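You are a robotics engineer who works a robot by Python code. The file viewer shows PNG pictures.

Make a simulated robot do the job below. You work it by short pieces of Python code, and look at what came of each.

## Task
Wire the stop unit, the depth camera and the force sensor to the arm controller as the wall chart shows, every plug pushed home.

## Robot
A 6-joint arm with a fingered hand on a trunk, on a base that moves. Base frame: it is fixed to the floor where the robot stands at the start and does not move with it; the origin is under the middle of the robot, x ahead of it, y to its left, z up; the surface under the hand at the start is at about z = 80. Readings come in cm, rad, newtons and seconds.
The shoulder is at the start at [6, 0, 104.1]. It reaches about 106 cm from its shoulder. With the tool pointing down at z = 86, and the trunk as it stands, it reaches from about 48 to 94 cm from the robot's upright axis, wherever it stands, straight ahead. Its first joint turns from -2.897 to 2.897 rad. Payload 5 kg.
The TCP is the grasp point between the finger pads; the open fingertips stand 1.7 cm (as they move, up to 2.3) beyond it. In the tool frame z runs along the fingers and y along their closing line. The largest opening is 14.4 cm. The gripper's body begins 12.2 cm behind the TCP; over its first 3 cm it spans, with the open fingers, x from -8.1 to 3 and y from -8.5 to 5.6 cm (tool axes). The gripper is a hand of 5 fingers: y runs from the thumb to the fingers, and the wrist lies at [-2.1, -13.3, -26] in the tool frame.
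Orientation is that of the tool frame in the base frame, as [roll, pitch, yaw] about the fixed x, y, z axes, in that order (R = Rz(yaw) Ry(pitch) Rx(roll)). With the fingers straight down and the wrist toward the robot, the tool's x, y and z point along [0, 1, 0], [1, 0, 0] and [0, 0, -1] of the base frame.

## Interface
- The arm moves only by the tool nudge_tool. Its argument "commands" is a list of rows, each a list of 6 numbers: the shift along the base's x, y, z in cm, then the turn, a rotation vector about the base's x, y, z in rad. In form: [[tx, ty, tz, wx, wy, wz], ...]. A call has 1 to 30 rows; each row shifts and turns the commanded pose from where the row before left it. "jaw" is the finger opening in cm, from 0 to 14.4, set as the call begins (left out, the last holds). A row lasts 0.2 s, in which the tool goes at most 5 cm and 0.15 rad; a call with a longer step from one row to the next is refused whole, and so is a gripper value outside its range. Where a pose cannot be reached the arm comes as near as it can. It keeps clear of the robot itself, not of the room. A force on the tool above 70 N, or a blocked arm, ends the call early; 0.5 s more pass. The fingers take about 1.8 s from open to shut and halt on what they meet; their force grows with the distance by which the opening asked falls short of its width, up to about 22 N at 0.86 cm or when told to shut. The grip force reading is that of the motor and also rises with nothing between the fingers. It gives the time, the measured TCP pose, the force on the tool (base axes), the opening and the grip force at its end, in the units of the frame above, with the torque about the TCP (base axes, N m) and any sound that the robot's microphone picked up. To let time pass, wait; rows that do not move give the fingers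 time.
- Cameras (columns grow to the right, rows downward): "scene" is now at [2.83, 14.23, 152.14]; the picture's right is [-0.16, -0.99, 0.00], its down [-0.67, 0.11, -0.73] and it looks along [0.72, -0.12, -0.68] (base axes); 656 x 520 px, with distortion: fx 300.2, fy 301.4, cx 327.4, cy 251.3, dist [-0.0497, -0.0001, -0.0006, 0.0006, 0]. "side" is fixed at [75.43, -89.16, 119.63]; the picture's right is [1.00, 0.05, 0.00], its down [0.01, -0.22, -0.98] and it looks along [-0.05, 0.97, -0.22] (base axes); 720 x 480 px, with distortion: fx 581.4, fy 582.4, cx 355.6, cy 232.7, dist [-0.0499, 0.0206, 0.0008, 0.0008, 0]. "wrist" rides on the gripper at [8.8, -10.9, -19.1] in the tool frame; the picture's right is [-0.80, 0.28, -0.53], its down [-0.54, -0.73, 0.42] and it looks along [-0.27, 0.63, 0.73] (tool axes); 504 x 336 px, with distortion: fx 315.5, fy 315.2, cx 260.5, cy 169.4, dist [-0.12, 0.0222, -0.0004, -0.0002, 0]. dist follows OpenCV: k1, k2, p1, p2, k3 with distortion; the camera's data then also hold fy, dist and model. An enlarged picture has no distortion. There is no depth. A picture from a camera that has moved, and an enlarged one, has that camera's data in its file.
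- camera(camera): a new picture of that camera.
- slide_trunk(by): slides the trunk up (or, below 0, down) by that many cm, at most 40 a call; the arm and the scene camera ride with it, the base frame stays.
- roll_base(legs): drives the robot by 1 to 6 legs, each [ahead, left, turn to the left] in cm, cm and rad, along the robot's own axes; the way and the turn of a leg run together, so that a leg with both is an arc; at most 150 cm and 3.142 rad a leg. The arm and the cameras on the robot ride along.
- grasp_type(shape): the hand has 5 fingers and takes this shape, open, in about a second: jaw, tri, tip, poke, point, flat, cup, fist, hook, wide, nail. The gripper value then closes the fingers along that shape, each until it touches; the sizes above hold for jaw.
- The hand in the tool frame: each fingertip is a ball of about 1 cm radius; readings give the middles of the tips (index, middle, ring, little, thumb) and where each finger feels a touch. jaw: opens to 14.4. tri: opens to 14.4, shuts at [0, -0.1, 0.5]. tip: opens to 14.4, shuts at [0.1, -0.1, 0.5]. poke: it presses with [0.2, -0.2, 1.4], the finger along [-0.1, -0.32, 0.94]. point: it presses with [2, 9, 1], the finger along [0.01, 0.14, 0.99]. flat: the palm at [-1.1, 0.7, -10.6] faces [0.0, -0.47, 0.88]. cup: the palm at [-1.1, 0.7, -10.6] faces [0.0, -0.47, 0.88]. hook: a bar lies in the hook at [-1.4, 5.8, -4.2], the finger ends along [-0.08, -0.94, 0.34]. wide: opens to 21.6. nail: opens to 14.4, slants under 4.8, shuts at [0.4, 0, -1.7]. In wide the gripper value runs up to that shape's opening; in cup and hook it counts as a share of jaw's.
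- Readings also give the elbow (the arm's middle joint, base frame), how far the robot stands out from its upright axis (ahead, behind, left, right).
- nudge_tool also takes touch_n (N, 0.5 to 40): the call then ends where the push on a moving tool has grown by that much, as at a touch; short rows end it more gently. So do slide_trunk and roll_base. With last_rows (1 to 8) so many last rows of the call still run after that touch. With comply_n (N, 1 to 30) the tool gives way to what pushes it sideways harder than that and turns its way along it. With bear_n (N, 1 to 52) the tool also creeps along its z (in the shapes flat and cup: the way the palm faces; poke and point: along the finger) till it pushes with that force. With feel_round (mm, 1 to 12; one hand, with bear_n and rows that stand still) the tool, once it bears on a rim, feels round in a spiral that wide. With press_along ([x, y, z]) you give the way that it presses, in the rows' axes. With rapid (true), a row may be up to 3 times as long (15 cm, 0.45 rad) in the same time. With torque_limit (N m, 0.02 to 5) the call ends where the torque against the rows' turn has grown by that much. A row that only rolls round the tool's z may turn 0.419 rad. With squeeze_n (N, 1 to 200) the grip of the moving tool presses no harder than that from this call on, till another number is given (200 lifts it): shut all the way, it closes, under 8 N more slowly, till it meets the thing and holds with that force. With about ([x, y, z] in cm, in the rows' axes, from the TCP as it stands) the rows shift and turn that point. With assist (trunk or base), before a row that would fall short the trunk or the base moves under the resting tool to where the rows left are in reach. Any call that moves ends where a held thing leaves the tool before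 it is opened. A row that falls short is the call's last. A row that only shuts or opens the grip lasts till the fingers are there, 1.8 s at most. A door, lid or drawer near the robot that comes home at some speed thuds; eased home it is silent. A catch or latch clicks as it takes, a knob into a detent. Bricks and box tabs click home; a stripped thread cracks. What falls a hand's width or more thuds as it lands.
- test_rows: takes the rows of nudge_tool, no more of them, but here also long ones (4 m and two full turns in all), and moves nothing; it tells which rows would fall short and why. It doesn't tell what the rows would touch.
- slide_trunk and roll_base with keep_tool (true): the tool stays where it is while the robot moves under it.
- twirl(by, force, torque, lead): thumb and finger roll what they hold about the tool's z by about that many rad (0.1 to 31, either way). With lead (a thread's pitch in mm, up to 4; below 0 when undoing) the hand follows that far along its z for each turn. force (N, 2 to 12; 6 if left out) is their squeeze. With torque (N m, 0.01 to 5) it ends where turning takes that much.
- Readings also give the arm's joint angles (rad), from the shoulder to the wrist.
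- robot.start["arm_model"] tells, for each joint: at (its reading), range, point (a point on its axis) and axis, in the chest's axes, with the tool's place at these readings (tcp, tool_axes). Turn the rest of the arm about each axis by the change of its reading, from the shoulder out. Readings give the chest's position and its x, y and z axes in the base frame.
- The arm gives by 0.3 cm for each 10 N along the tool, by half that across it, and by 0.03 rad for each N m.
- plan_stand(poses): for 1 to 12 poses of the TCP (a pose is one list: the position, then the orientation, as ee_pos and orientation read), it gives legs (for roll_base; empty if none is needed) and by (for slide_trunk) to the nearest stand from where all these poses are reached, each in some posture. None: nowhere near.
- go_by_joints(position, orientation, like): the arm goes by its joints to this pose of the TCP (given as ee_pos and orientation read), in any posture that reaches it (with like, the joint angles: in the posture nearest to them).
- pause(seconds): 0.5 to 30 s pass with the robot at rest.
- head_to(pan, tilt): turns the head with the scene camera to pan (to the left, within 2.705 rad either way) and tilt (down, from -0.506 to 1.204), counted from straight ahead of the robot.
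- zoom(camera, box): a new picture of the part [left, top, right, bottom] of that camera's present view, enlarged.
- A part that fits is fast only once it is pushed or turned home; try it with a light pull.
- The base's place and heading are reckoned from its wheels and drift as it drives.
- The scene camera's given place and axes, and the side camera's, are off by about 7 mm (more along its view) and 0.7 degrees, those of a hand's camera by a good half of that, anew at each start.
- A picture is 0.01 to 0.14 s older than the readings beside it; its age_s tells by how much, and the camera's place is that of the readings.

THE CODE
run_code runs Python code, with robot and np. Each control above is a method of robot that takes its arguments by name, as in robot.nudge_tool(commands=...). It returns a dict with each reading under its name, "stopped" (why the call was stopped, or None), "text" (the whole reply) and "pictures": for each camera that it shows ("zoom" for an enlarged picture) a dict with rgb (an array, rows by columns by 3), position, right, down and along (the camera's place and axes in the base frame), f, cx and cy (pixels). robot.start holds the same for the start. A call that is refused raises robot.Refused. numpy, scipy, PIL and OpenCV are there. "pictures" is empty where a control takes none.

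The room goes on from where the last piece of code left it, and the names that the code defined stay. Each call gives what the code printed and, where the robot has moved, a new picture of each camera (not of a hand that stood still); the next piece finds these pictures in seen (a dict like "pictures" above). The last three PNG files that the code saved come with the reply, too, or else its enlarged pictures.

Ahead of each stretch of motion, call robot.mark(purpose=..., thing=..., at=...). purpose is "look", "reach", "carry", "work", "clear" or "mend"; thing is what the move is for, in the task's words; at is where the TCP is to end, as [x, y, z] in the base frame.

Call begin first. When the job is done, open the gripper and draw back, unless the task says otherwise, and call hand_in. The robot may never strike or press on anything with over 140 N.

Request:
begin()

```text
The code runs in /workdir/runs/start0.
t: 0.0
ee_pos: [53.66, -4.16, 119.06]
orientation: [-3.141, -0.002, 1.57]
ft_force: [-0.1, -0.2, -0.1]
moment: [-0.02, 0.03, 0.0]
gripper_width: 14.37
grasp_force: 0.0
shape: jaw
fingertips: [[0.96, 8.06, 0.48], [-1.59, 8.25, 0.61], [-3.86, 8.33, 0.04], [-6.14, 7.99, -2.58], [-0.04, -8.24, 0.27]]
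joint angles: [0.185, -0.278, 0.0, 1.801, -0.182, 1.154, -0.536]
elbow: [0.34, 1.02, 139.03]
trunk travel left (down, up): [-45.0, 14.0]
robot x, y, heading: [0.46, -0.05, 0.002]
stands out: [64.5, 31.9, 31.9, 31.9]
chest position: [0.1, 0.07, 104.17]
chest axes: [[1.0, 0.0, -0.0004], [0.0, 1.0, -0.0003], [0.0004, 0.0003, 1.0]]
head pan, tilt: [-0.159, 0.75]
at 0 s; pictures: scene, wrist, side
```

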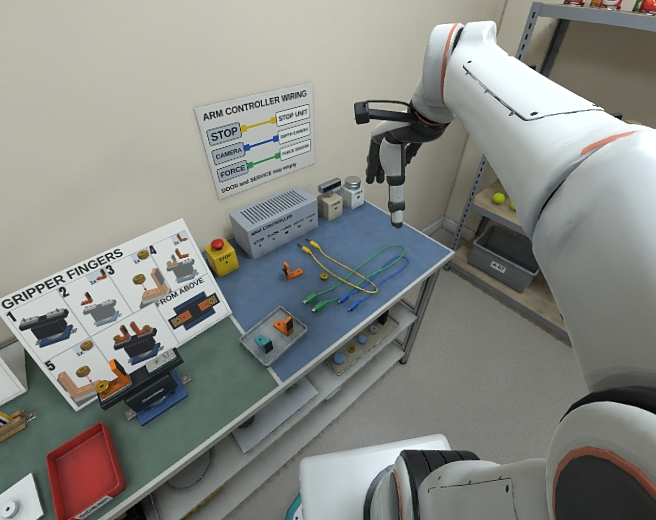

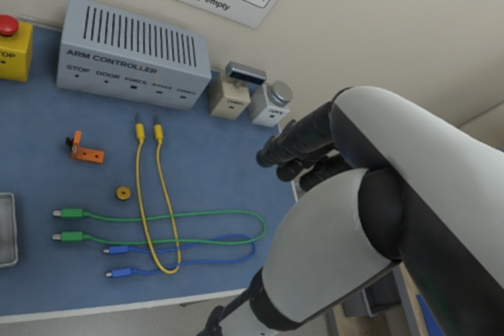

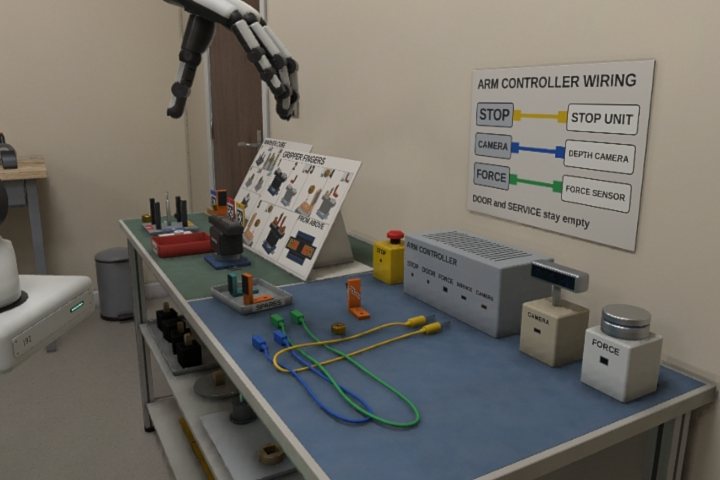

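```python
import pickle, os
print(robot.start.keys())
print(robot.start['arm_model'])
for k,p in robot.start['pictures'].items():
    print(k,{a:(b if a!='rgb' else b.shape) for a,b in p.items()})
from PIL import Image
def sv(p,n,s=1):
    im=Image.fromarray(p['rgb'] if isinstance(p,dict) else p)
    if s!=1: im=im.resize((int(im.width*s),int(im.height*s)),Image.BICUBIC)
    im.save(n)
r=robot.zoom(camera='side',box=[360,200,680,420]); print(r['text'])
z1=r['pictures']['zoom']; print({a:(b if a!='rgb' else b.shape) for a,b in z1.items()})
r=robot.zoom(camera='scene',box=[190,160,430,350])
z2=r['pictures']['zoom']
r=robot.zoom(camera='wrist',box=[0,0,300,200])
z3=r['pictures']['zoom']
```

```text
dict_keys(['stopped', 'text', 't', 'ee_pos', 'orientation', 'ft_force', 'moment', 'gripper_width', 'grasp_force', 'shape', 'fingertips', 'joint angles', 'elbow', 'trunk travel left (down, up)', 'robot x, y, heading', 'stands out', 'chest position', 'chest axes', 'head pan, tilt', 'pictures', 'arm_model'])
{'at': [0.18431, -0.27663, 0.0, 1.80066, -0.18186, 1.15401, -0.53634], 'range': [[-2.86234, 2.86234], [-1.46608, 2.05949], [0.0, 0.0], [0.03491, 2.56563], [-2.86234, 2.86234], [-2.86234, 2.86234], [-3.00197, 3.00197]], 'point': [[5.96, -0.03, -17.14], [5.96, -0.03, 0.03], [3.1, 0.5, 10.23], [0.15, 1.04, 35.12], [12.86, -1.33, 39.65], [40.25, -6.44, 40.96], [44.47, -6.44, 35.37]], 'axis': [[0.0004, 0.0003, -1.0], [0.1833, 0.9831, 0.0004], [0.0, 0.0, 0.0], [0.1833, 0.9831, 0.0004], [0.982, -0.1831, 0.0471], [0.6545, 0.7443, -0.1326], [0.6022, 0.0002, -0.7983]], 'slides': [False, False, False, False, False, False, False], 'tcp': [53.6, -4.31, 14.95], 'tool_axes': [[0.0, 1.0, 0.0003], [1.0, 0.0, 0.0005], [0.0005, 0.0003, -1.0]]}
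scene {'position': array([  2.83,  14.23, 152.14]), 'right': array([-1.579e-01, -9.875e-01,  4.000e-04]), 'down': array([-0.6732,  0.1074, -0.7316]), 'along': array([ 0.7224, -0.1157, -0.6817]), 'f': 300.2, 'cx': 327.4, 'cy': 251.3, 'fy': 301.4, 'dist': array([-0.0497, -0.0001, -0.0006,  0.0006,  0.    ]), 'model': 'radial', 'age_s': 0.047, 'rgb': (520, 656, 3)}
wrist {'position': array([ 42.73,   4.67, 138.05]), 'right': array([ 0.2841, -0.7962,  0.5342]), 'down': array([-0.7258, -0.5426, -0.4228]), 'along': array([ 0.6265, -0.2676, -0.732 ]), 'f': 315.5, 'cx': 260.5, 'cy': 169.4, 'fy': 315.2, 'dist': array([-0.12  ,  0.0222, -0.0004, -0.0002,  0.    ]), 'model': 'radial', 'age_s': 0.033, 'rgb': (336, 504, 3)}
side {'position': array([ 75.43, -89.16, 119.63]), 'right': array([0.9986, 0.0535, 0.    ]), 'down': array([ 0.0117, -0.2178, -0.9759]), 'along': array([-0.0522,  0.9745, -0.2181]), 'f': 581.4, 'cx': 355.6, 'cy': 232.7, 'fy': 582.4, 'dist': array([-0.0499,  0.0206,  0.0008,  0.0008,  0.    ]), 'model': 'radial', 'age_s': 0.021, 'rgb': (480, 720, 3)}
2.16 times; it has an f, cx and cy of its own
{'position': array([ 75.43, -89.16, 119.63]), 'right': array([0.9986, 0.0535, 0.    ]), 'down': array([ 0.0117, -0.2178, -0.9759]), 'along': array([-0.0522,  0.9745, -0.2181]), 'f': 1256.4, 'cx': -0.9, 'cy': 71.7, 'age_s': 0.021, 'rgb': (482, 720, 3)}
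at 0 s; pictures: 002_zoom.png, 003_zoom.png, 004_zoom.png
```

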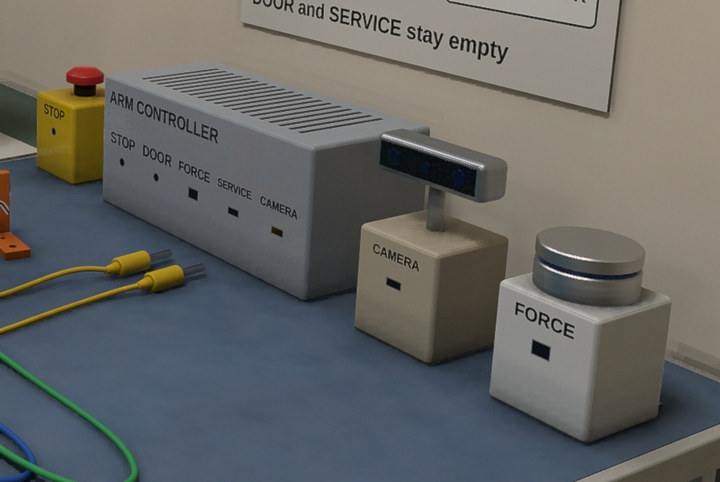

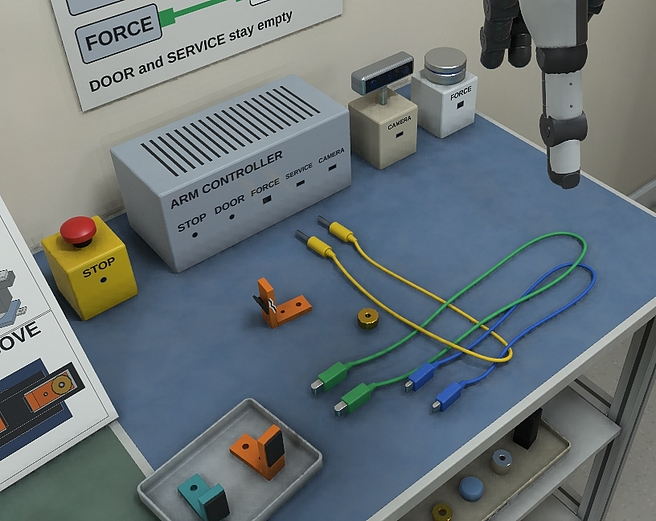

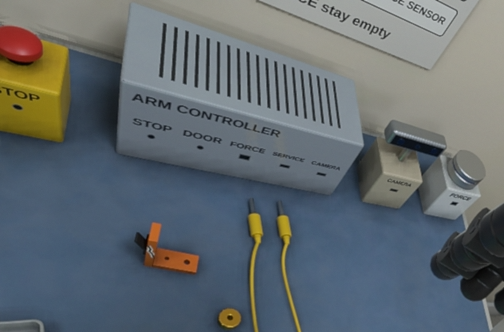

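```python
def Z(cam,box):
    r=robot.zoom(camera=cam,box=box)
    return r['pictures']['zoom']
def info(p): print({a:(b if a!='rgb' else b.shape) for a,b in p.items()})
zA=Z('side',[230,290,350,390]);info(zA)
zB=Z('scene',[290,265,370,325]);info(zB)
zC=Z('side',[240,280,460,440]);info(zC)
```

```text
{'position': array([ 75.43, -89.16, 119.63]), 'right': array([0.9986, 0.0535, 0.    ]), 'down': array([ 0.0117, -0.2178, -0.9759]), 'along': array([-0.0522,  0.9745, -0.2181]), 'f': 2785.1, 'cx': 675.9, 'cy': -274.0, 'age_s': 0.021, 'rgb': (482, 720, 3)}
{'position': array([  2.83,  14.23, 152.14]), 'right': array([-1.579e-01, -9.875e-01,  4.000e-04]), 'down': array([-0.6732,  0.1074, -0.7316]), 'along': array([ 0.7224, -0.1157, -0.6817]), 'f': 2451.4, 'cx': 306.7, 'cy': -96.7, 'age_s': 0.047, 'rgb': (521, 656, 3)}
{'position': array([ 75.43, -89.16, 119.63]), 'right': array([0.9986, 0.0535, 0.    ]), 'down': array([ 0.0117, -0.2178, -0.9759]), 'along': array([-0.0522,  0.9745, -0.2181]), 'f': 1738.8, 'cx': 377.1, 'cy': -141.3, 'age_s': 0.021, 'rgb': (482, 720, 3)}
at 0 s; pictures: 005_zoom.png, 006_zoom.png, 007_zoom.png
```

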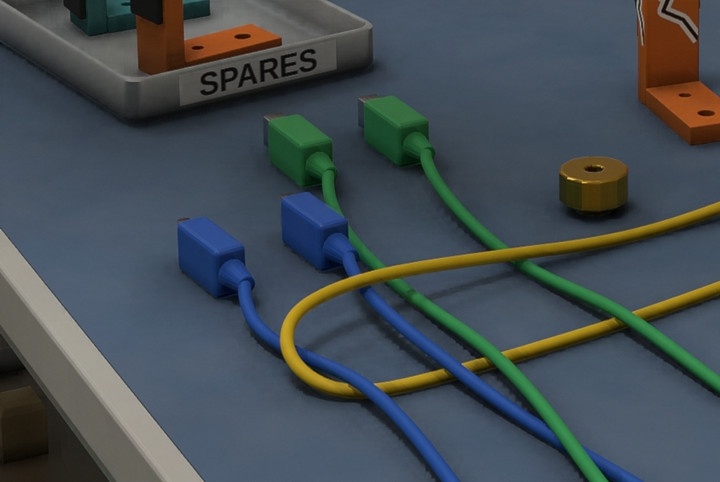

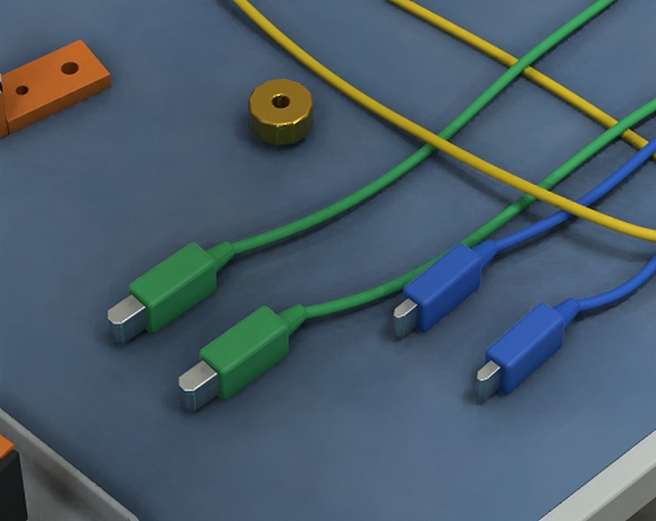

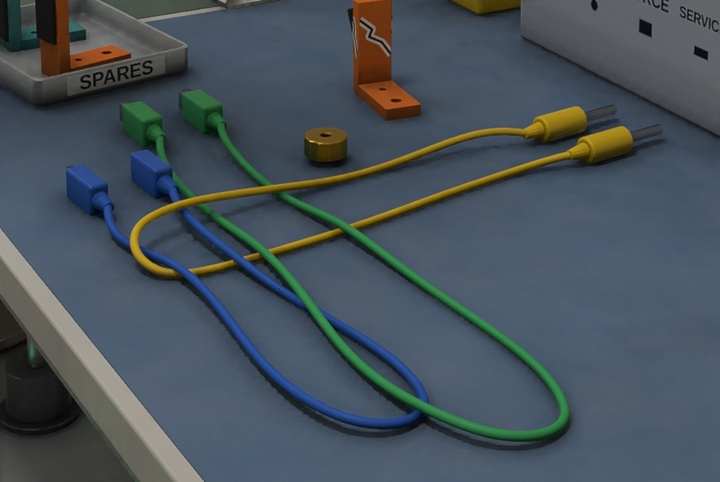

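```python
zD=Z('side',[400,245,505,325]);info(zD)
zE=Z('side',[515,300,635,380]);info(zE)
zF=Z('scene',[245,205,325,255]);info(zF)
```

```text
{'position': array([ 75.43, -89.16, 119.63]), 'right': array([0.9986, 0.0535, 0.    ]), 'down': array([ 0.0117, -0.2178, -0.9759]), 'along': array([-0.0522,  0.9745, -0.2181]), 'f': 3496.0, 'cx': -224.5, 'cy': -73.9, 'age_s': 0.021, 'rgb': (482, 720, 3)}
{'position': array([ 75.43, -89.16, 119.63]), 'right': array([0.9986, 0.0535, 0.    ]), 'down': array([ 0.0117, -0.2178, -0.9759]), 'along': array([-0.0522,  0.9745, -0.2181]), 'f': 3410.9, 'cx': -938.4, 'cy': -393.0, 'age_s': 0.021, 'rgb': (482, 720, 3)}
{'position': array([  2.83,  14.23, 152.14]), 'right': array([-1.579e-01, -9.875e-01,  4.000e-04]), 'down': array([-0.6732,  0.1074, -0.7316]), 'along': array([ 0.7224, -0.1157, -0.6817]), 'f': 2448.5, 'cx': 675.5, 'cy': 434.0, 'age_s': 0.047, 'rgb': (521, 656, 3)}
at 0 s; pictures: 008_zoom.png, 009_zoom.png, 010_zoom.png
```

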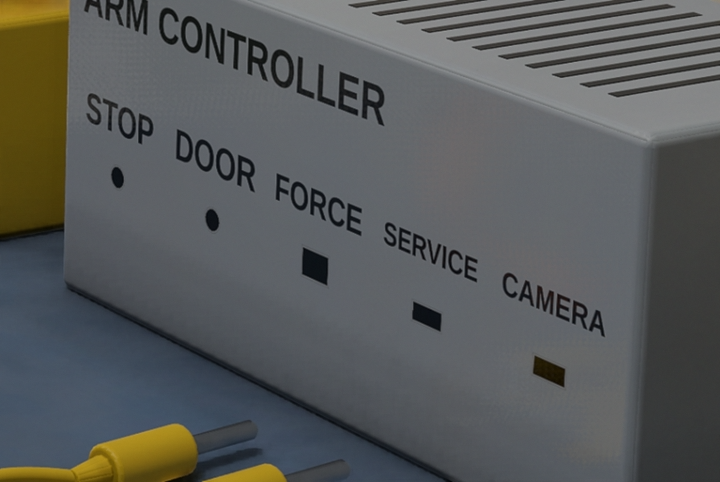

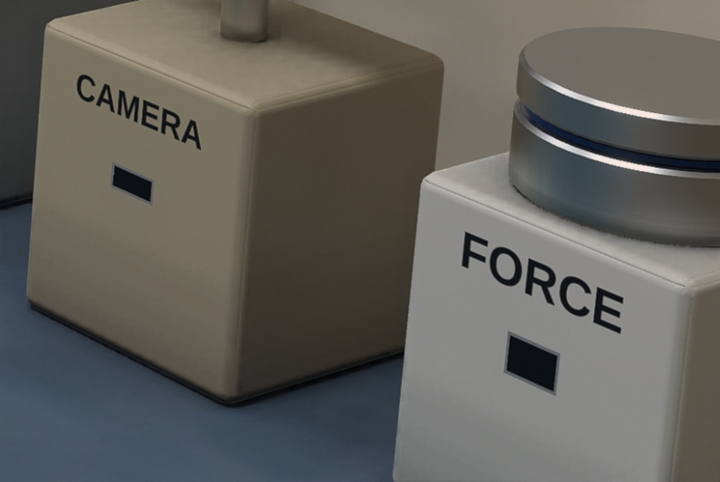

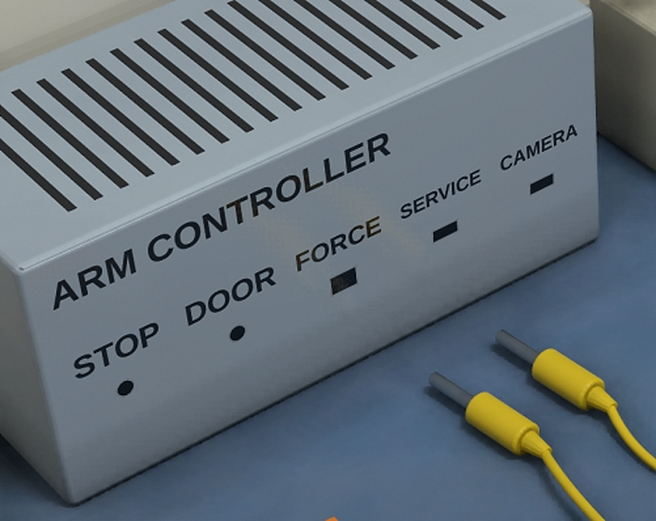

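```python
np.set_printoptions(precision=2,suppress=True,linewidth=150)
def ray(p,uv):
    d=p['along']+p['right']*(uv[0]-p['cx'])/p['f']+p['down']*(uv[1]-p['cy'])/p.get('fy',p['f'])
    return np.array(p['position'],float),d/np.linalg.norm(d)
def tri(obs):
    A=np.zeros((3,3));b=np.zeros(3);R=[]
    for p,uv in obs:
        o,d=ray(p,uv);M=np.eye(3)-np.outer(d,d);A+=M;b+=M@o;R.append((o,M))
    x=np.linalg.solve(A,b)
    return x,[round(float(np.linalg.norm(M@(x-o))),2) for o,M in R]
def onz(p,uv,z):
    o,d=ray(p,uv);return o+d*(z-o[2])/d[2]
for n,a,b in [('STOP',(125.5,388),(117.5,177.5)),('DOOR',(237,333),(212,220)),('FORCE',(343.5,281),(315,266)),('SERV',(445,231.5),(427,316.5)),('CAM',(541.5,184),(549,371.5))]:
    print(n,tri([(zF,a),(zD,b)]))
print('nut',tri([(zB,(280,101)),(zA,(594,168))]))
zG=Z('scene',[312,170,376,222]);
zH=Z('scene',[195,230,259,282]);
zI=Z('side',[355,220,445,300]);
```

```text
STOP (array([80.65, 24.79, 85.22]), [0.42, 0.42])
DOOR (array([83.5 , 20.17, 85.18]), [0.45, 0.45])
FORCE (array([86.36, 15.54, 85.15]), [0.49, 0.49])
SERV (array([89.21, 10.89, 85.11]), [0.52, 0.52])
CAM (array([92.06,  6.25, 85.09]), [0.55, 0.55])
nut (array([67.06,  5.19, 81.78]), [0.47, 0.47])
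at 0 s; pictures: 011_zoom.png, 012_zoom.png, 013_zoom.png
```

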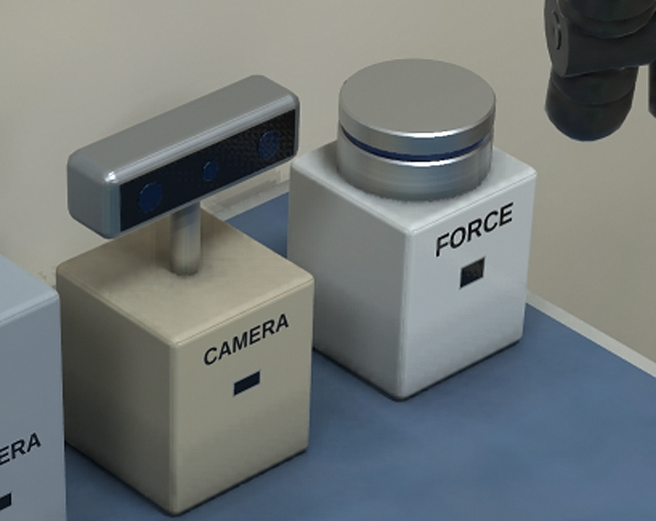

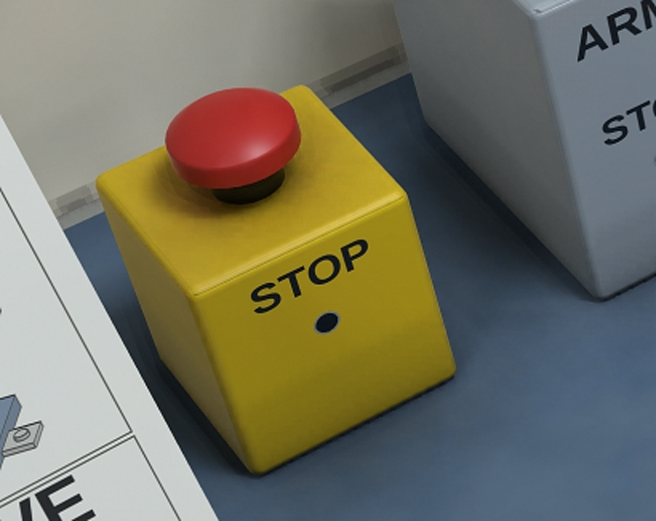

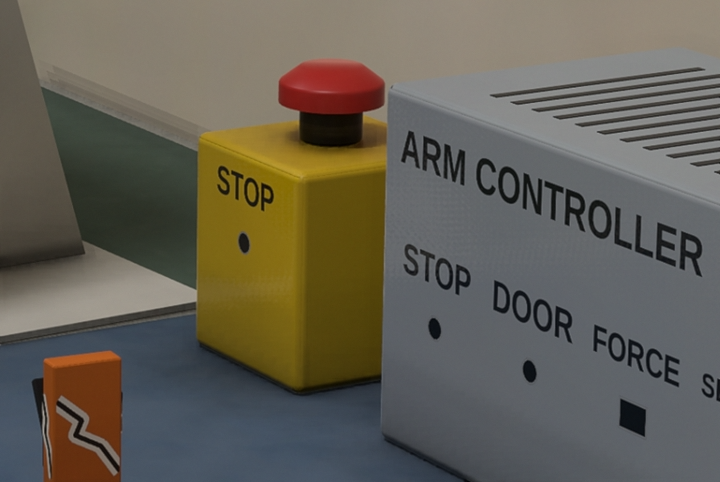

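```python
wA=Z('wrist',[40,195,160,290]);info(wA)
wB=Z('wrist',[55,55,215,155]);info(wB)
wC=Z('wrist',[200,55,305,135]);info(wC)
```

```text
{'position': array([ 42.73,   4.67, 138.05]), 'right': array([ 0.28, -0.8 ,  0.53]), 'down': array([-0.73, -0.54, -0.42]), 'along': array([ 0.63, -0.27, -0.73]), 'f': 997.1, 'cx': 790.2, 'cy': -82.1, 'age_s': 0.033, 'rgb': (332, 504, 3)}
{'position': array([ 42.73,   4.67, 138.05]), 'right': array([ 0.28, -0.8 ,  0.53]), 'down': array([-0.73, -0.54, -0.42]), 'along': array([ 0.63, -0.27, -0.73]), 'f': 910.9, 'cx': 635.6, 'cy': 363.7, 'age_s': 0.033, 'rgb': (332, 504, 3)}
{'position': array([ 42.73,   4.67, 138.05]), 'right': array([ 0.28, -0.8 ,  0.53]), 'down': array([-0.73, -0.54, -0.42]), 'along': array([ 0.63, -0.27, -0.73]), 'f': 1271.6, 'cx': 284.9, 'cy': 470.6, 'age_s': 0.033, 'rgb': (332, 504, 3)}
at 0 s; pictures: 014_zoom.png, 015_zoom.png, 016_zoom.png
```

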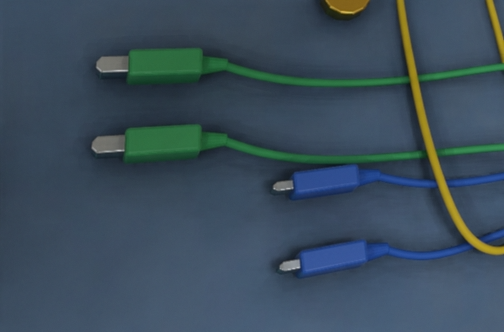

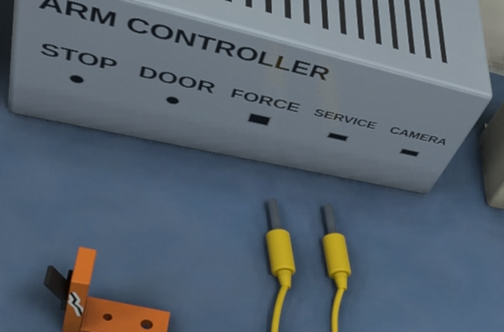

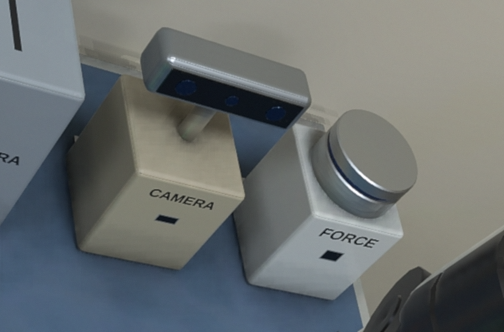

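```python
s1=Z('scene',[298,287,334,317]);info(s1)
s2=Z('scene',[332,287,368,317]);info(s2)
s3=Z('side',[245,305,315,360]);info(s3)
```

```text
{'position': array([  2.83,  14.23, 152.14]), 'right': array([-0.16, -0.99,  0.  ]), 'down': array([-0.67,  0.11, -0.73]), 'along': array([ 0.72, -0.12, -0.68]), 'f': 4008.8, 'cx': 480.3, 'cy': -416.2, 'age_s': 0.047, 'rgb': (521, 656, 3)}
{'position': array([  2.83,  14.23, 152.14]), 'right': array([-0.16, -0.99,  0.  ]), 'down': array([-0.67,  0.11, -0.73]), 'along': array([ 0.72, -0.12, -0.68]), 'f': 4008.8, 'cx': 25.0, 'cy': -416.2, 'age_s': 0.047, 'rgb': (521, 656, 3)}
{'position': array([ 75.43, -89.16, 119.63]), 'right': array([1.  , 0.05, 0.  ]), 'down': array([ 0.01, -0.22, -0.98]), 'along': array([-0.05,  0.97, -0.22]), 'f': 5067.6, 'cx': 1021.2, 'cy': -629.7, 'age_s': 0.021, 'rgb': (482, 720, 3)}
at 0 s; pictures: 017_zoom.png, 018_zoom.png, 019_zoom.png
```

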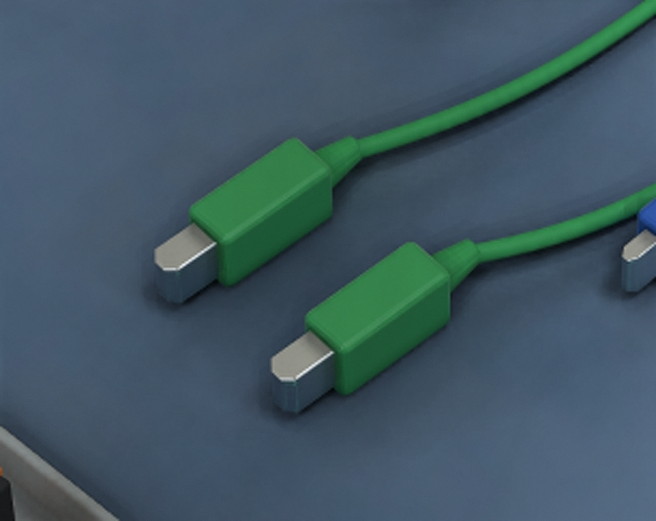

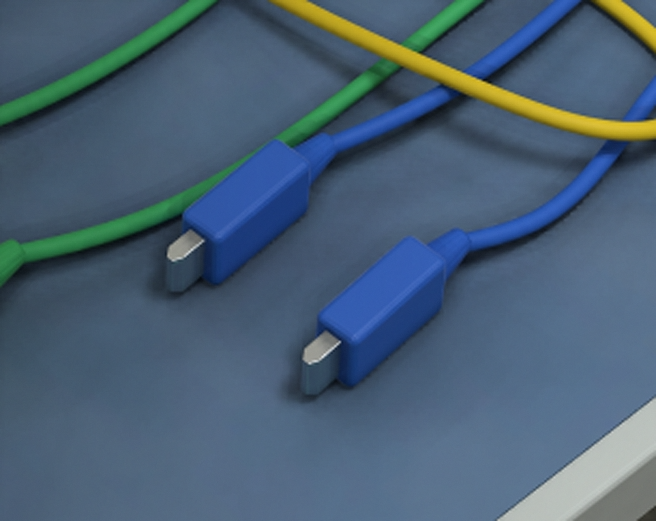

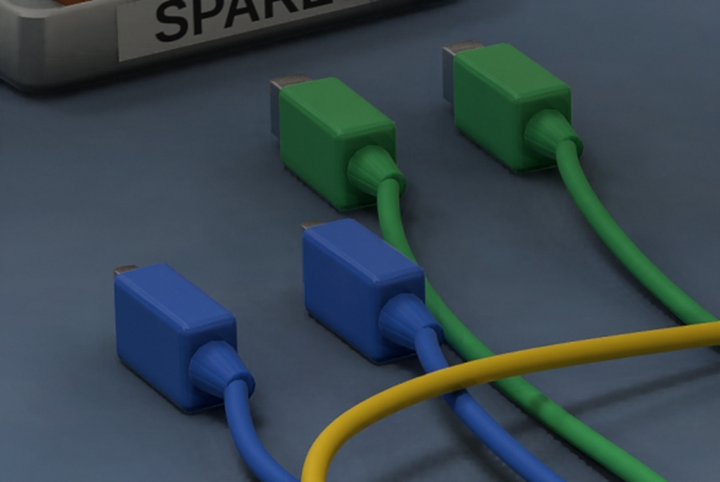

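```python
h1=Z('side',[140,0,330,130]);info(h1)
h2=Z('scene',[340,90,450,235]);info(h2)
y1=Z('scene',[272,235,336,287]);info(y1)
```

```text
{'position': array([ 75.43, -89.16, 119.63]), 'right': array([1.  , 0.05, 0.  ]), 'down': array([ 0.01, -0.22, -0.98]), 'along': array([-0.05,  0.97, -0.22]), 'f': 2105.6, 'cx': 802.8, 'cy': 854.3, 'age_s': 0.021, 'rgb': (482, 720, 3)}
{'position': array([  2.83,  14.23, 152.14]), 'right': array([-0.16, -0.99,  0.  ]), 'down': array([-0.67,  0.11, -0.73]), 'along': array([ 0.72, -0.12, -0.68]), 'f': 1057.0, 'cx': 85.0, 'cy': 578.2, 'age_s': 0.047, 'rgb': (521, 656, 3)}
{'position': array([  2.83,  14.23, 152.14]), 'right': array([-0.16, -0.99,  0.  ]), 'down': array([-0.67,  0.11, -0.73]), 'along': array([ 0.72, -0.12, -0.68]), 'f': 3012.1, 'cx': 563.7, 'cy': 163.3, 'age_s': 0.047, 'rgb': (521, 656, 3)}
at 0 s; pictures: 020_zoom.png, 021_zoom.png, 022_zoom.png
```

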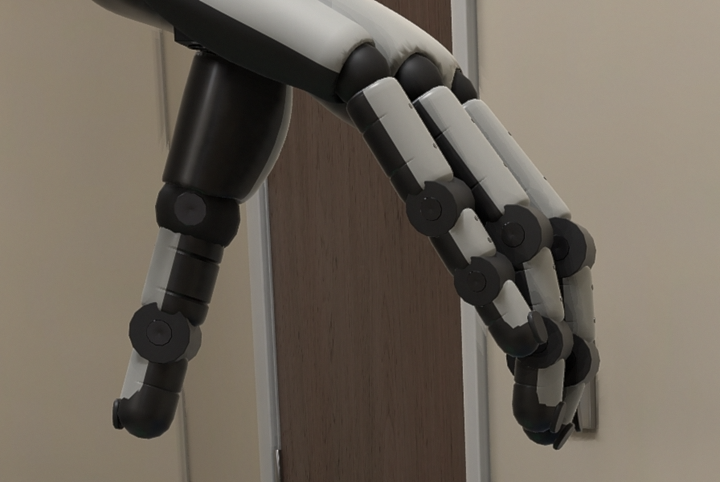

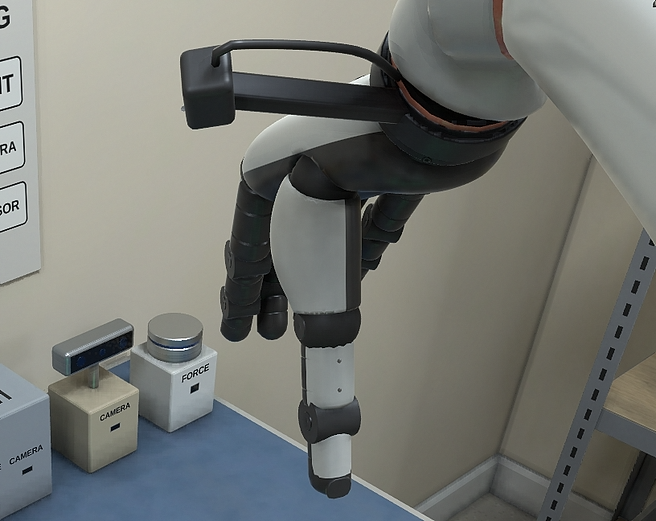

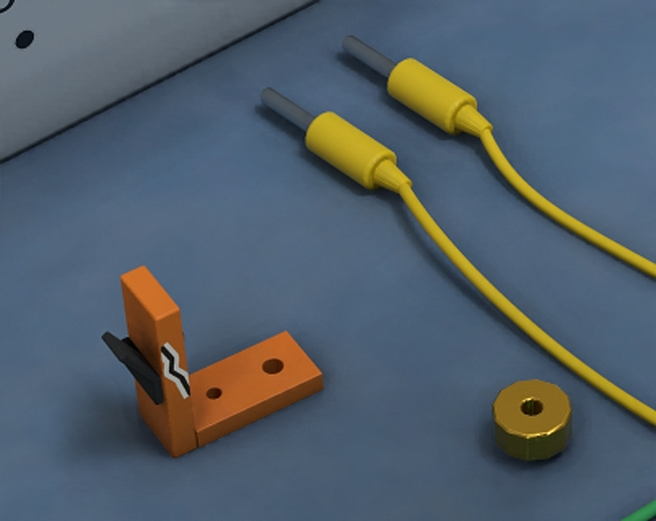

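```python
y2=Z('side',[335,275,455,350]);info(y2)
y3=Z('scene',[335,240,415,305]);info(y3)
y4=Z('wrist',[120,190,280,290]);info(y4)
```

```text
{'position': array([ 75.43, -89.16, 119.63]), 'right': array([1.  , 0.05, 0.  ]), 'down': array([ 0.01, -0.22, -0.98]), 'along': array([-0.05,  0.97, -0.22]), 'f': 3480.5, 'cx': 123.4, 'cy': -236.8, 'age_s': 0.021, 'rgb': (482, 720, 3)}
{'position': array([  2.83,  14.23, 152.14]), 'right': array([-0.16, -0.99,  0.  ]), 'down': array([-0.67,  0.11, -0.73]), 'along': array([ 0.72, -0.12, -0.68]), 'f': 2401.7, 'cx': -55.1, 'cy': 90.1, 'age_s': 0.047, 'rgb': (521, 656, 3)}
{'position': array([ 42.73,   4.67, 138.05]), 'right': array([ 0.28, -0.8 ,  0.53]), 'down': array([-0.73, -0.54, -0.42]), 'along': array([ 0.63, -0.27, -0.73]), 'f': 955.0, 'cx': 443.8, 'cy': -56.2, 'age_s': 0.033, 'rgb': (332, 504, 3)}
at 0 s; pictures: 023_zoom.png, 024_zoom.png, 025_zoom.png
```

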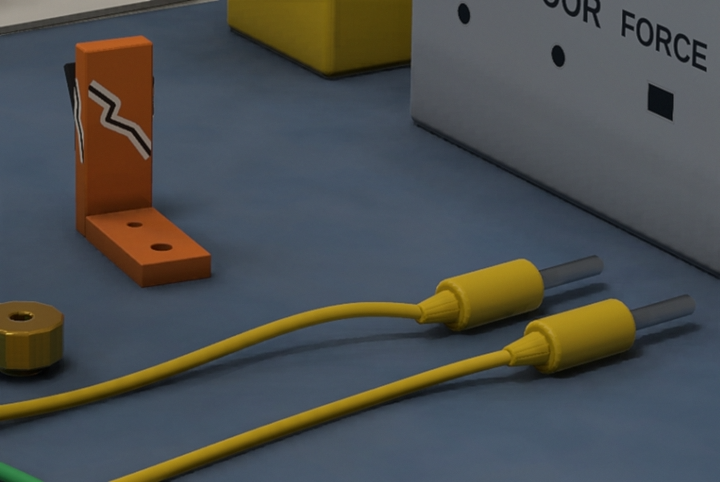

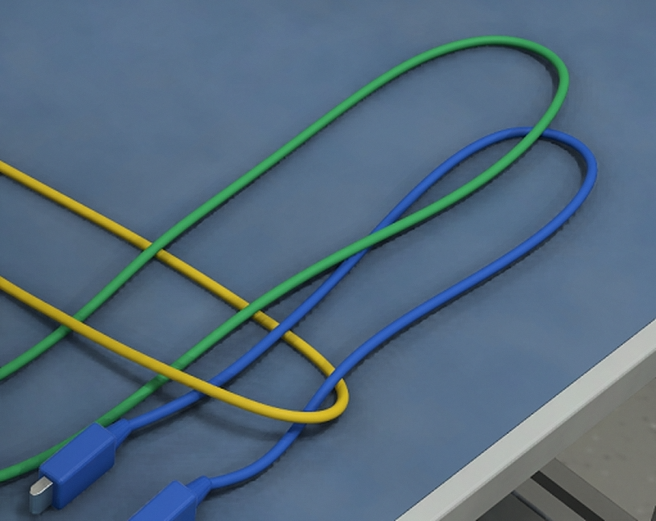

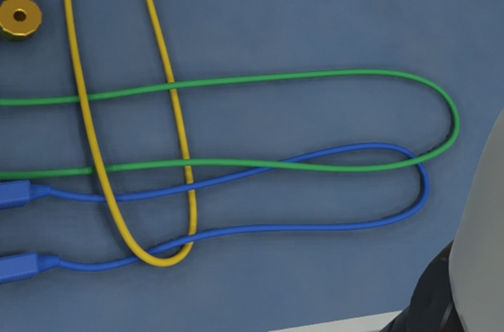

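```python
import cv2
from scipy.spatial.transform import Rotation as Rot
from scipy.optimize import least_squares
def blob(p,uv,r=14):
    g=p['rgb'].astype(float).mean(2)
    x0,y0=int(uv[0]),int(uv[1])
    xa,xb,ya,yb=max(0,x0-r),min(g.shape[1],x0+r+1),max(0,y0-r),min(g.shape[0],y0+r+1)
    w=g[ya:yb,xa:xb]
    bg=np.median(np.r_[w[0],w[-1],w[:,0],w[:,-1]]); fg=np.median(g[y0-1:y0+2,x0-1:x0+2])
    m=(w<(bg+fg)/2).astype(np.uint8)
    n,lab=cv2.connectedComponents(m)
    l=lab[y0-ya,x0-xa]
    if l==0: return tuple(uv)
    mm=cv2.dilate((lab==l).astype(np.uint8),np.ones((3,3),np.uint8))>0
    wt=np.clip((bg-w)/(bg-fg),0,1)*mm
    yy,xx=np.mgrid[ya:yb,xa:xb]
    return (float((wt*xx).sum()/wt.sum()),float((wt*yy).sum()/wt.sum()))
O0={'STOP':[('scene',zF,(125.5,388)),('side',zD,(117.5,177.5)),('wrist',wB,(77,79))],
'DOOR':[('scene',zF,(237,333)),('side',zD,(212,220)),('wrist',wB,(172.5,100.5))],
'FORCE':[('scene',zF,(343.5,281)),('side',zD,(315,266)),('wrist',wB,(259.5,119.5))],
'SERV':[('scene',zF,(445,231.5)),('side',zD,(427,316.5)),('wrist',wB,(338,136.5))],
'CAM':[('scene',zF,(541.5,184)),('side',zD,(549,371.5)),('wrist',wB,(409.5,152.5))],
'camU':[('scene',zG,(247,383.5)),('side',zE,(132.5,184)),('wrist',wC,(168,219.5))],
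'forceU':[('scene',zG,(472,272)),('side',zE,(532,363)),('wrist',wC,(331,256))],
'stopU':[('scene',zH,(327,322.5)),('side',zI,(244,243)),('wrist',z3,(17,107))],
'nut':[('scene',y1,(532,406)),('side',y2,(21,316)),('wrist',y4,(20,16))],
'oh1':[('scene',y1,(273,367)),('side',y2,(161,247)),('wrist',wB,(147,324))],
'oh2':[('scene',y1,(214,393)),('side',y2,(134,224.5)),('wrist',wB,(108,317))]}
for k,v in O0.items():
    if k in('nut','oh1','oh2'): continue
    nv=[]
    for c,p,uv in v:
        b=blob(p,uv,r=36 if p is zE else (24 if c!='wrist' else 14)); 
        if np.hypot(b[0]-uv[0],b[1]-uv[1])>2.5: print('far',k,c,b,uv); b=uv
        nv.append((c,p,b))
    O0[k]=nv
def Rc(p): return np.array([p['right'],p['down'],p['along']],float).T
def orth(R):
    u,s,vt=np.linalg.svd(R);return u@vt
def corr(p,c):
    q=dict(p);R=orth(Rc(p));R2=R@Rot.from_rotvec(c[3:]).as_matrix()
    q['position']=np.array(p['position'],float)+R@c[:3];q['right'],q['down'],q['along']=R2.T
    return q
def proj(p,X):
    X=np.atleast_2d(X);q=(X-p['position'])@Rc(p);x=q[:,0]/q[:,2];y=q[:,1]/q[:,2]
    if 'dist' in p:
        k1,k2,p1,p2,k3=p['dist'];r2=x*x+y*y;s=1+k1*r2+k2*r2**2+k3*r2**3
        x,y=x*s+2*p1*x*y+p2*(r2+2*x*x),y*s+p1*(r2+2*y*y)+2*p2*x*y
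    o=np.c_[p['cx']+p['f']*x,p['cy']+p.get('fy',p['f'])*y]
    return o if len(o)>1 else o[0]
def Rt(r): return Rot.from_euler('xyz',r['orientation']).as_matrix()
r0=robot.start
thumb0=np.array(r0['ee_pos'])+Rt(r0)@np.array(r0['fingertips'][4])
names=list(O0);cams=['scene','side','wrist']
def res(x):
    C={c:x[6*i:6*i+6] for i,c in enumerate(cams)};P=x[18:].reshape(-1,3);e=[]
    for k,X in zip(names,P):
        for c,p,uv in O0[k]:
            e+=list((proj(corr(p,C[c]),X)-uv)/(0.7 if k not in('nut','oh1','oh2') else 1.5))
    e+=list((proj(corr(h1,C['side']),thumb0)-(147,409))/3)
    e+=list((proj(corr(h2,C['scene']),thumb0)-(330,476))/3)
    for c,s in zip(cams,(1,1,.55)):
        e+=list(C[c][:3]/(np.array([.4,.4,.7])*s))+list(C[c][3:]/(0.007*s))
    zs=P[:8,2]; e+=list((zs[:5]-zs[:5].mean())/0.01)
    return np.array(e)
x0=np.r_[np.zeros(18),np.array([tri([(p,uv) for c,p,uv in O0[k]])[0] for k in names]).ravel()]
s=least_squares(res,x0);print(s.cost)
C0={c:s.x[6*i:6*i+6] for i,c in enumerate(cams)};P0=dict(zip(names,s.x[18:].reshape(-1,3)))
for c in cams: print(c,C0[c][:3],np.degrees(C0[c][3:]))
d=P0['STOP']-P0['CAM'];H=np.arctan2(d[1],d[0])-np.pi/2;print('heading',np.degrees(H))
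U=np.array([np.cos(H),np.sin(H),0]);V=np.array([-np.sin(H),np.cos(H),0]);B=np.array([U,V,[0,0,1]])
for k in names: print(k,P0[k],B@P0[k])
def cc(c,p): return corr(p,C0[c])
print('ctl bottom corner',B@tri([(cc('scene',zF),(72,505)),(cc('side',zD),(66,286))])[0])
print('camU bottom',tri([(cc('scene',zG),(307,451)),(cc('side',zE),(229,405))]))
print('orange foot',tri([(cc('scene',y1),(323,389)),(cc('side',y2),(142,287))]))
def ortho(p,ur,vr,z,s=12):
    uu,vv=np.meshgrid(np.arange(ur[1],ur[0],-1/s),np.arange(vr[1],vr[0],-1/s),indexing='ij')
    X=np.c_[uu.ravel(),vv.ravel(),np.full(uu.size,z)]@B
    q=proj(p,X).reshape(*uu.shape,2).astype(np.float32)
    im=cv2.remap(p['rgb'],q[...,0],q[...,1],cv2.INTER_CUBIC).copy()
    for u in range(int(np.ceil(ur[0]/5)*5),int(ur[1])+1,5):
        y=int((ur[1]-u)*s);cv2.line(im,(0,y),(im.shape[1],y),(255,255,255),1) if u%10==0 else None;cv2.putText(im,str(u),(2,y-2),0,.4,(255,255,0),1)
    for v in range(int(np.ceil(vr[0]/5)*5),int(vr[1])+1,5):
        x=int((vr[1]-v)*s);cv2.line(im,(x,0),(x,im.shape[0]),(255,255,255),1) if v%10==0 else None;cv2.putText(im,str(v),(x+2,12),0,.4,(255,255,0),1)
    return im
zz=Z('scene',[185,165,465,395])
sv(ortho(cc('scene',zz),(35,100),(-80,5),80.4),'map.png')
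```

```text
11.302229921355117
scene [-0.71 -0.32 -0.17] [ 0.38 -0.72 -0.41]
side [ 0.   -0.56  0.26] [-0.29  0.48  0.1 ]
wrist [ 0.36  0.06 -0.3 ] [ 0.12  0.28 -0.13]
heading 31.793004954227065
STOP [81.98 26.81 84.92] [ 83.8  -20.41  84.92]
DOOR [84.86 22.15 84.92] [ 83.8  -25.89  84.92]
FORCE [87.75 17.49 84.92] [ 83.8  -31.37  84.92]
SERV [90.64 12.83 84.92] [ 83.8  -36.85  84.92]
CAM [93.53  8.18 84.92] [ 83.8  -42.33  84.92]
camU [100.09  -2.39  84.89] [ 83.82 -54.77  84.89]
forceU [106.67 -12.95  84.85] [ 83.84 -67.21  84.85]
stopU [75.41 37.41 84.93] [83.81 -7.94 84.93]
nut [68.13  6.69 81.63] [ 61.44 -30.21  81.63]
oh1 [71.95 14.75 80.76] [ 68.92 -25.37  80.76]
oh2 [71.02 16.72 80.78] [ 69.18 -23.2   80.78]
ctl bottom corner [ 84.04 -17.09  79.99]
camU bottom (array([102.15,  -5.33,  79.91]), [0.06, 0.06])
orange foot (array([71.41, 13.19, 80.03]), [0.02, 0.02])
at 0 s; pictures: map.png
```

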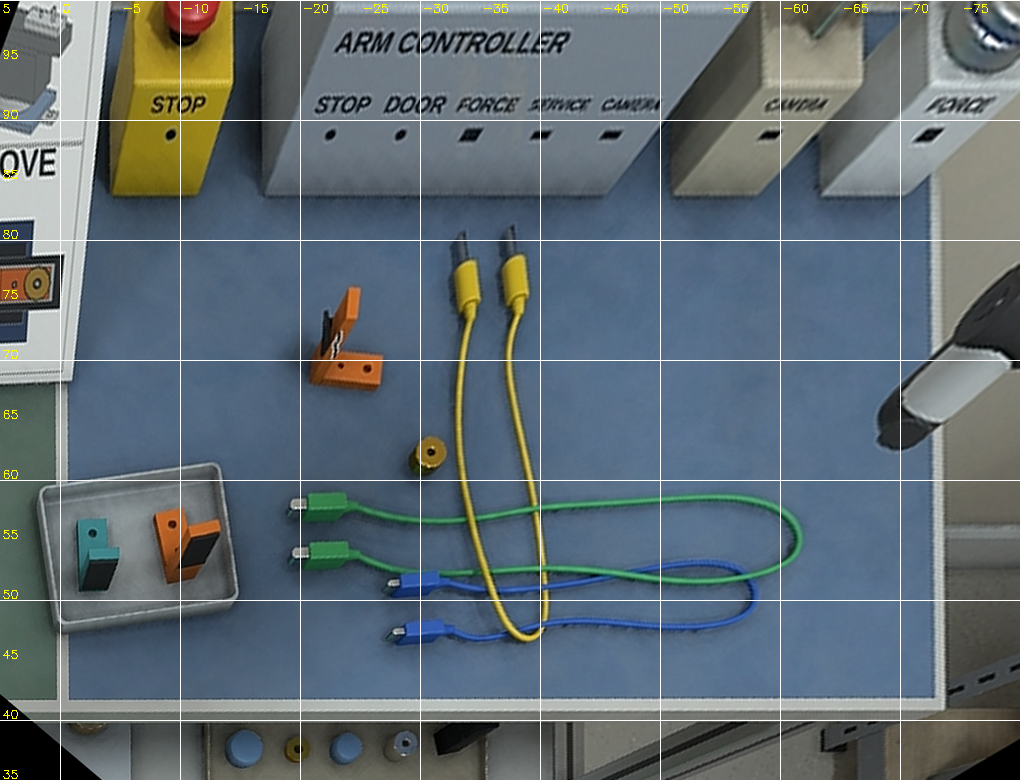

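```python
AM=robot.start['arm_model']
q_at=np.array(AM['at']);AP=np.array(AM['point']);AA=np.array(AM['axis']);RNG=np.array(AM['range'])
T_tcp=np.array(AM['tcp']);T_ax=orth(np.array(AM['tool_axes']).T)
JI=[0,1,3,4,5,6]
def fk(q,pts=False):
    R=np.eye(3);t=np.zeros(3);L=[]
    for i in range(7):
        L.append(R@AP[i]+t)
        if i==2: continue
        Ri=Rot.from_rotvec(AA[i]/np.linalg.norm(AA[i])*(q[i]-q_at[i])).as_matrix()
        t=R@(AP[i]-Ri@AP[i])+t;R=R@Ri
    return (R@T_tcp+t,R@T_ax,np.array(L)) if pts else (R@T_tcp+t,R@T_ax)
def ik(p,R,q0):
    def f(x):
        q=np.zeros(7);q[JI]=x;pp,RR=fk(q)
        return np.r_[pp-p,20*Rot.from_matrix(RR@R.T).as_rotvec()]
    s=least_squares(f,np.clip(np.array(q0)[JI],RNG[JI,0]+1e-4,RNG[JI,1]-1e-4),bounds=(RNG[JI,0],RNG[JI,1]))
    q=np.zeros(7);q[JI]=s.x
    return q,np.linalg.norm(s.fun),np.linalg.svd(s.jac)[1][-1]
def Rb(psi,p):
    # tool axes in bench coordinates: plug heading psi (deg from U), pitch p (deg)
    psi,p=np.radians([psi,p]);d=np.array([np.cos(psi),np.sin(psi),0]);up=np.array([0,0,1.])
    return np.array([np.cos(p)*d+np.sin(p)*up,np.cross(d,up),np.sin(p)*d-np.cos(p)*up]).T
def chk(bu,bv,hd,cz,pitch):
    Rz=Rot.from_euler('z',hd,degrees=True).as_matrix();o=np.array([bu,bv,cz]);q=q_at.copy()
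    seq=[('yA',(76,-34,81.5),0),('mid',(50,-45,98),0),('park',(49,-67,81.5),-20),('up',(55,-40,95),45),('G1',(58,-22,81.5),90),('up',(62,-35,98),45),('forceU',(82,-67,85.5),0),('up',(62,-35,98),45),('B2',(47,-30,81.5),90),('up',(62,-35,98),45),('CAM',(82,-42,85.5),0),('stopU',(82,-8,85.5),0),('hi',(62,-14,105),0)]
    print('base',bu,bv,hd,cz,pitch)
    for n,p,psi in seq:
        q,e,sm=ik(Rz.T@(np.array(p)-o),Rz.T@Rb(psi,pitch),q)
        print('  %-7s'%n,q,'err %.2f smin %.1f'%(e,sm))
chk(-1,-27,0,104.2,15)
chk(-1,-27,0,114,15)
# hand joints from the side picture
ph=cc('side',h1);R0=Rt(r0);p0=np.array(r0['ee_pos'])
def toolpt(p,uv,xt):
    o,d=ray(p,uv);o=R0.T@(o-p0);d=R0.T@d;return o+d*(xt-o[0])/d[0]
for n,uv,xt in [('little mcp',(365,68),-7),('ring mcp',(420,77),-4.5),('mid mcp',(455,92),-2),('little pip',(430,208),-7.2),('ring pip',(512,233),-5),('mid pip',(558,245),-2.6),('mid dip',(568,358),-2.6),('thumb ip',(157,332),-1),('thumb mcp',(190,207),-1)]:
    print(n,toolpt(ph,uv,xt))
```

```text
base -1 -27 0 104.2 15
  yA      [-0.1   0.76  0.    1.44 -1.16  1.13  1.98] err 0.00 smin 6.7
  mid     [ 0.13 -0.13  0.    2.23 -1.11  1.04  1.74] err 0.00 smin 7.6
  park    [ 0.54  0.41  0.    2.03 -1.34  0.75  2.2 ] err 0.00 smin 5.5
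  up      [ 0.28 -0.11  0.    2.29 -0.48  0.35  0.84] err 0.00 smin 2.6
  G1      [ 0.09  0.27  0.    2.26 -1.38 -0.31  1.62] err 0.00 smin 2.2
  up      [ 0.11  0.01  0.    2.08 -0.65  0.51  1.03] err 0.00 smin 3.9
  forceU  [ 0.37  1.06  0.    0.79 -0.95  1.07  1.32] err 0.00 smin 4.2
  up      [ 0.11  0.01  0.    2.08 -0.65  0.51  1.03] err 0.00 smin 3.9
  B2      [ 0.39  0.07  0.    2.53  1.47  0.5  -1.91] err 0.00 smin 3.7
  up      [ 0.11  0.01  0.    2.08  2.75 -0.51 -1.85] err 0.00 smin 3.9
  CAM     [ 0.02  0.87  0.    1.14  2.69 -1.19 -0.79] err 0.00 smin 6.0
  stopU   [-0.45  1.06  0.    0.83  2.86 -1.6  -0.36] err 1.78 smin 4.5
  hi      [-0.52  0.25  0.    1.66  2.86 -1.64 -0.29] err 2.22 smin 8.0
base -1 -27 0 114 15
  yA      [-0.1   0.93  0.    1.42 -1.22  1.02  2.15] err 0.00 smin 6.4
  mid     [ 0.13  0.03  0.    2.34 -1.26  0.84  2.1 ] err 0.00 smin 6.3
  park    [ 0.54  0.63  0.    2.01 -1.59  0.69  2.55] err 0.00 smin 4.7
  up      [ 0.28  0.08  0.    2.38 -1.6   0.13  2.09] err 0.00 smin 0.9
  G1      [ 0.09  0.52  0.    2.24 -0.7  -0.43  0.96] err 0.00 smin 3.3
  up      [ 0.11  0.16  0.    2.18 -1.08  0.3   1.6 ] err 0.00 smin 2.2
  forceU  [ 0.37  1.19  0.    0.81 -0.99  0.94  1.47] err 0.00 smin 4.2
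  up      [ 0.11  0.16  0.    2.18 -1.08  0.3   1.6 ] err 0.00 smin 2.2
  B2      [ 0.39  0.4   0.    2.5  -0.82 -0.61  0.89] err 0.00 smin 4.4
  up      [ 0.11  0.16  0.    2.18 -1.08  0.3   1.6 ] err 0.00 smin 2.2
  CAM     [ 0.02  1.01  0.    1.15 -1.14  1.07  1.87] err 0.00 smin 5.8
  stopU   [-0.44  1.33  0.    0.55 -1.21  1.68  1.76] err 0.00 smin 2.5
  hi      [-0.5   0.39  0.    1.67 -1.16  1.55  1.98] err 0.00 smin 7.8
little mcp [ -7.     2.85 -11.52]
ring mcp [ -4.5    4.24 -11.53]
mid mcp [ -2.     4.99 -11.31]
little pip [-7.2   5.01 -6.78]
ring pip [-5.    7.52 -6.05]
mid pip [-2.6   8.83 -5.76]
mid dip [-2.6   9.1  -1.61]
thumb ip [-1.   -7.29 -2.6 ]
thumb mcp [-1.   -5.68 -7.28]
at 0 s; pictures: none, as the robot has not moved
```

```python
def score(bu,bv,hd,cz,pitch,show=False):
    Rz=Rot.from_euler('z',hd,degrees=True).as_matrix();o=np.array([bu,bv,cz]);q=q_at.copy()
    seq=[('yA',(76,-34,81.5),0),('mid',(50,-45,98),0),('park',(49,-67,81.5),-20),('up',(55,-40,95),45),('G1',(58,-22,81.5),90),('up',(62,-35,98),45),('forceU',(82,-67,85.5),0),('up',(62,-35,98),45),('B2',(46,-30,81.5),90),('up',(62,-35,98),45),('CAM',(82,-42,85.5),0),('stopU',(82,-8,85.5),0),('hi',(62,-14,105),0)]
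    m=99;mj=9
    for n,p,psi in seq:
        q,e,sm=ik(Rz.T@(np.array(p)-o),Rz.T@Rb(psi,pitch),q)
        if show: print('  %-7s'%n,q,'err %.2f smin %.1f'%(e,sm))
        if e>0.01 or q[5]<0: sm=-1
        m=min(m,sm);mj=min(mj,np.min(np.minimum(q-RNG[:,0],RNG[:,1]-q)[JI]))
    return m,mj
out=[]
for bu in(-4,0,4):
  for bv in(-22,-30,-38):
    for cz in(80,88,96):
        out.append((*score(bu,bv,0,cz,15),bu,bv,cz))
for o in sorted(out,reverse=True)[:12]:print(np.array(o))
b=sorted(out,reverse=True)[0];score(b[2],b[3],0,b[4],15,True)
```

```text
[  3.8    0.11   4.   -22.    88.  ]
[  3.57   0.01   4.   -22.    96.  ]
[  2.67   0.1    0.   -22.    96.  ]
[  2.18   0.02   4.   -30.    88.  ]
[ -1.     0.17   4.   -30.    80.  ]
[ -1.     0.17  -4.   -22.    80.  ]
[ -1.     0.17  -4.   -30.    88.  ]
[ -1.     0.17   4.   -22.    80.  ]
[ -1.     0.17   0.   -22.    88.  ]
[ -1.     0.17  -4.   -22.    96.  ]
[ -1.     0.17  -4.   -22.    88.  ]
[ -1.     0.17   0.   -22.    80.  ]
  yA      [-0.02  0.42  0.    1.56 -1.11  1.26  1.68] err 0.00 smin 7.3
  mid     [ 0.3  -0.35  0.    2.02 -0.98  1.31  1.17] err 0.00 smin 8.0
  park    [ 0.69  0.12  0.    1.96 -1.04  0.89  1.59] err 0.00 smin 6.6
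  up      [ 0.46 -0.34  0.    2.08 -0.21  0.83  0.19] err 0.00 smin 5.3
  G1      [ 0.25 -0.15  0.    2.26  0.56  0.64 -0.86] err 0.00 smin 4.7
  up      [ 0.26 -0.21  0.    1.9  -0.42  0.91  0.45] err 0.00 smin 6.1
  forceU  [ 0.46  0.87  0.    0.74 -0.88  1.25  1.  ] err 0.00 smin 3.8
  up      [ 0.26 -0.21  0.    1.9  -0.42  0.91  0.45] err 0.00 smin 6.1
  B2      [ 0.64 -0.39  0.    2.46  0.55  0.95 -1.29] err 0.00 smin 6.3
  up      [ 0.26 -0.21  0.    1.9  -0.42  0.91  0.45] err 0.00 smin 6.1
  CAM     [ 0.1   0.58  0.    1.21 -1.07  1.32  1.42] err 0.00 smin 6.1
  stopU   [-0.41  0.78  0.    0.89 -1.28  1.87  1.52] err 0.00 smin 4.3
  hi      [-0.46  0.11  0.    1.4  -1.41  2.11  1.32] err 0.00 smin 6.3
at 0 s; pictures: none, as the robot has not moved
```

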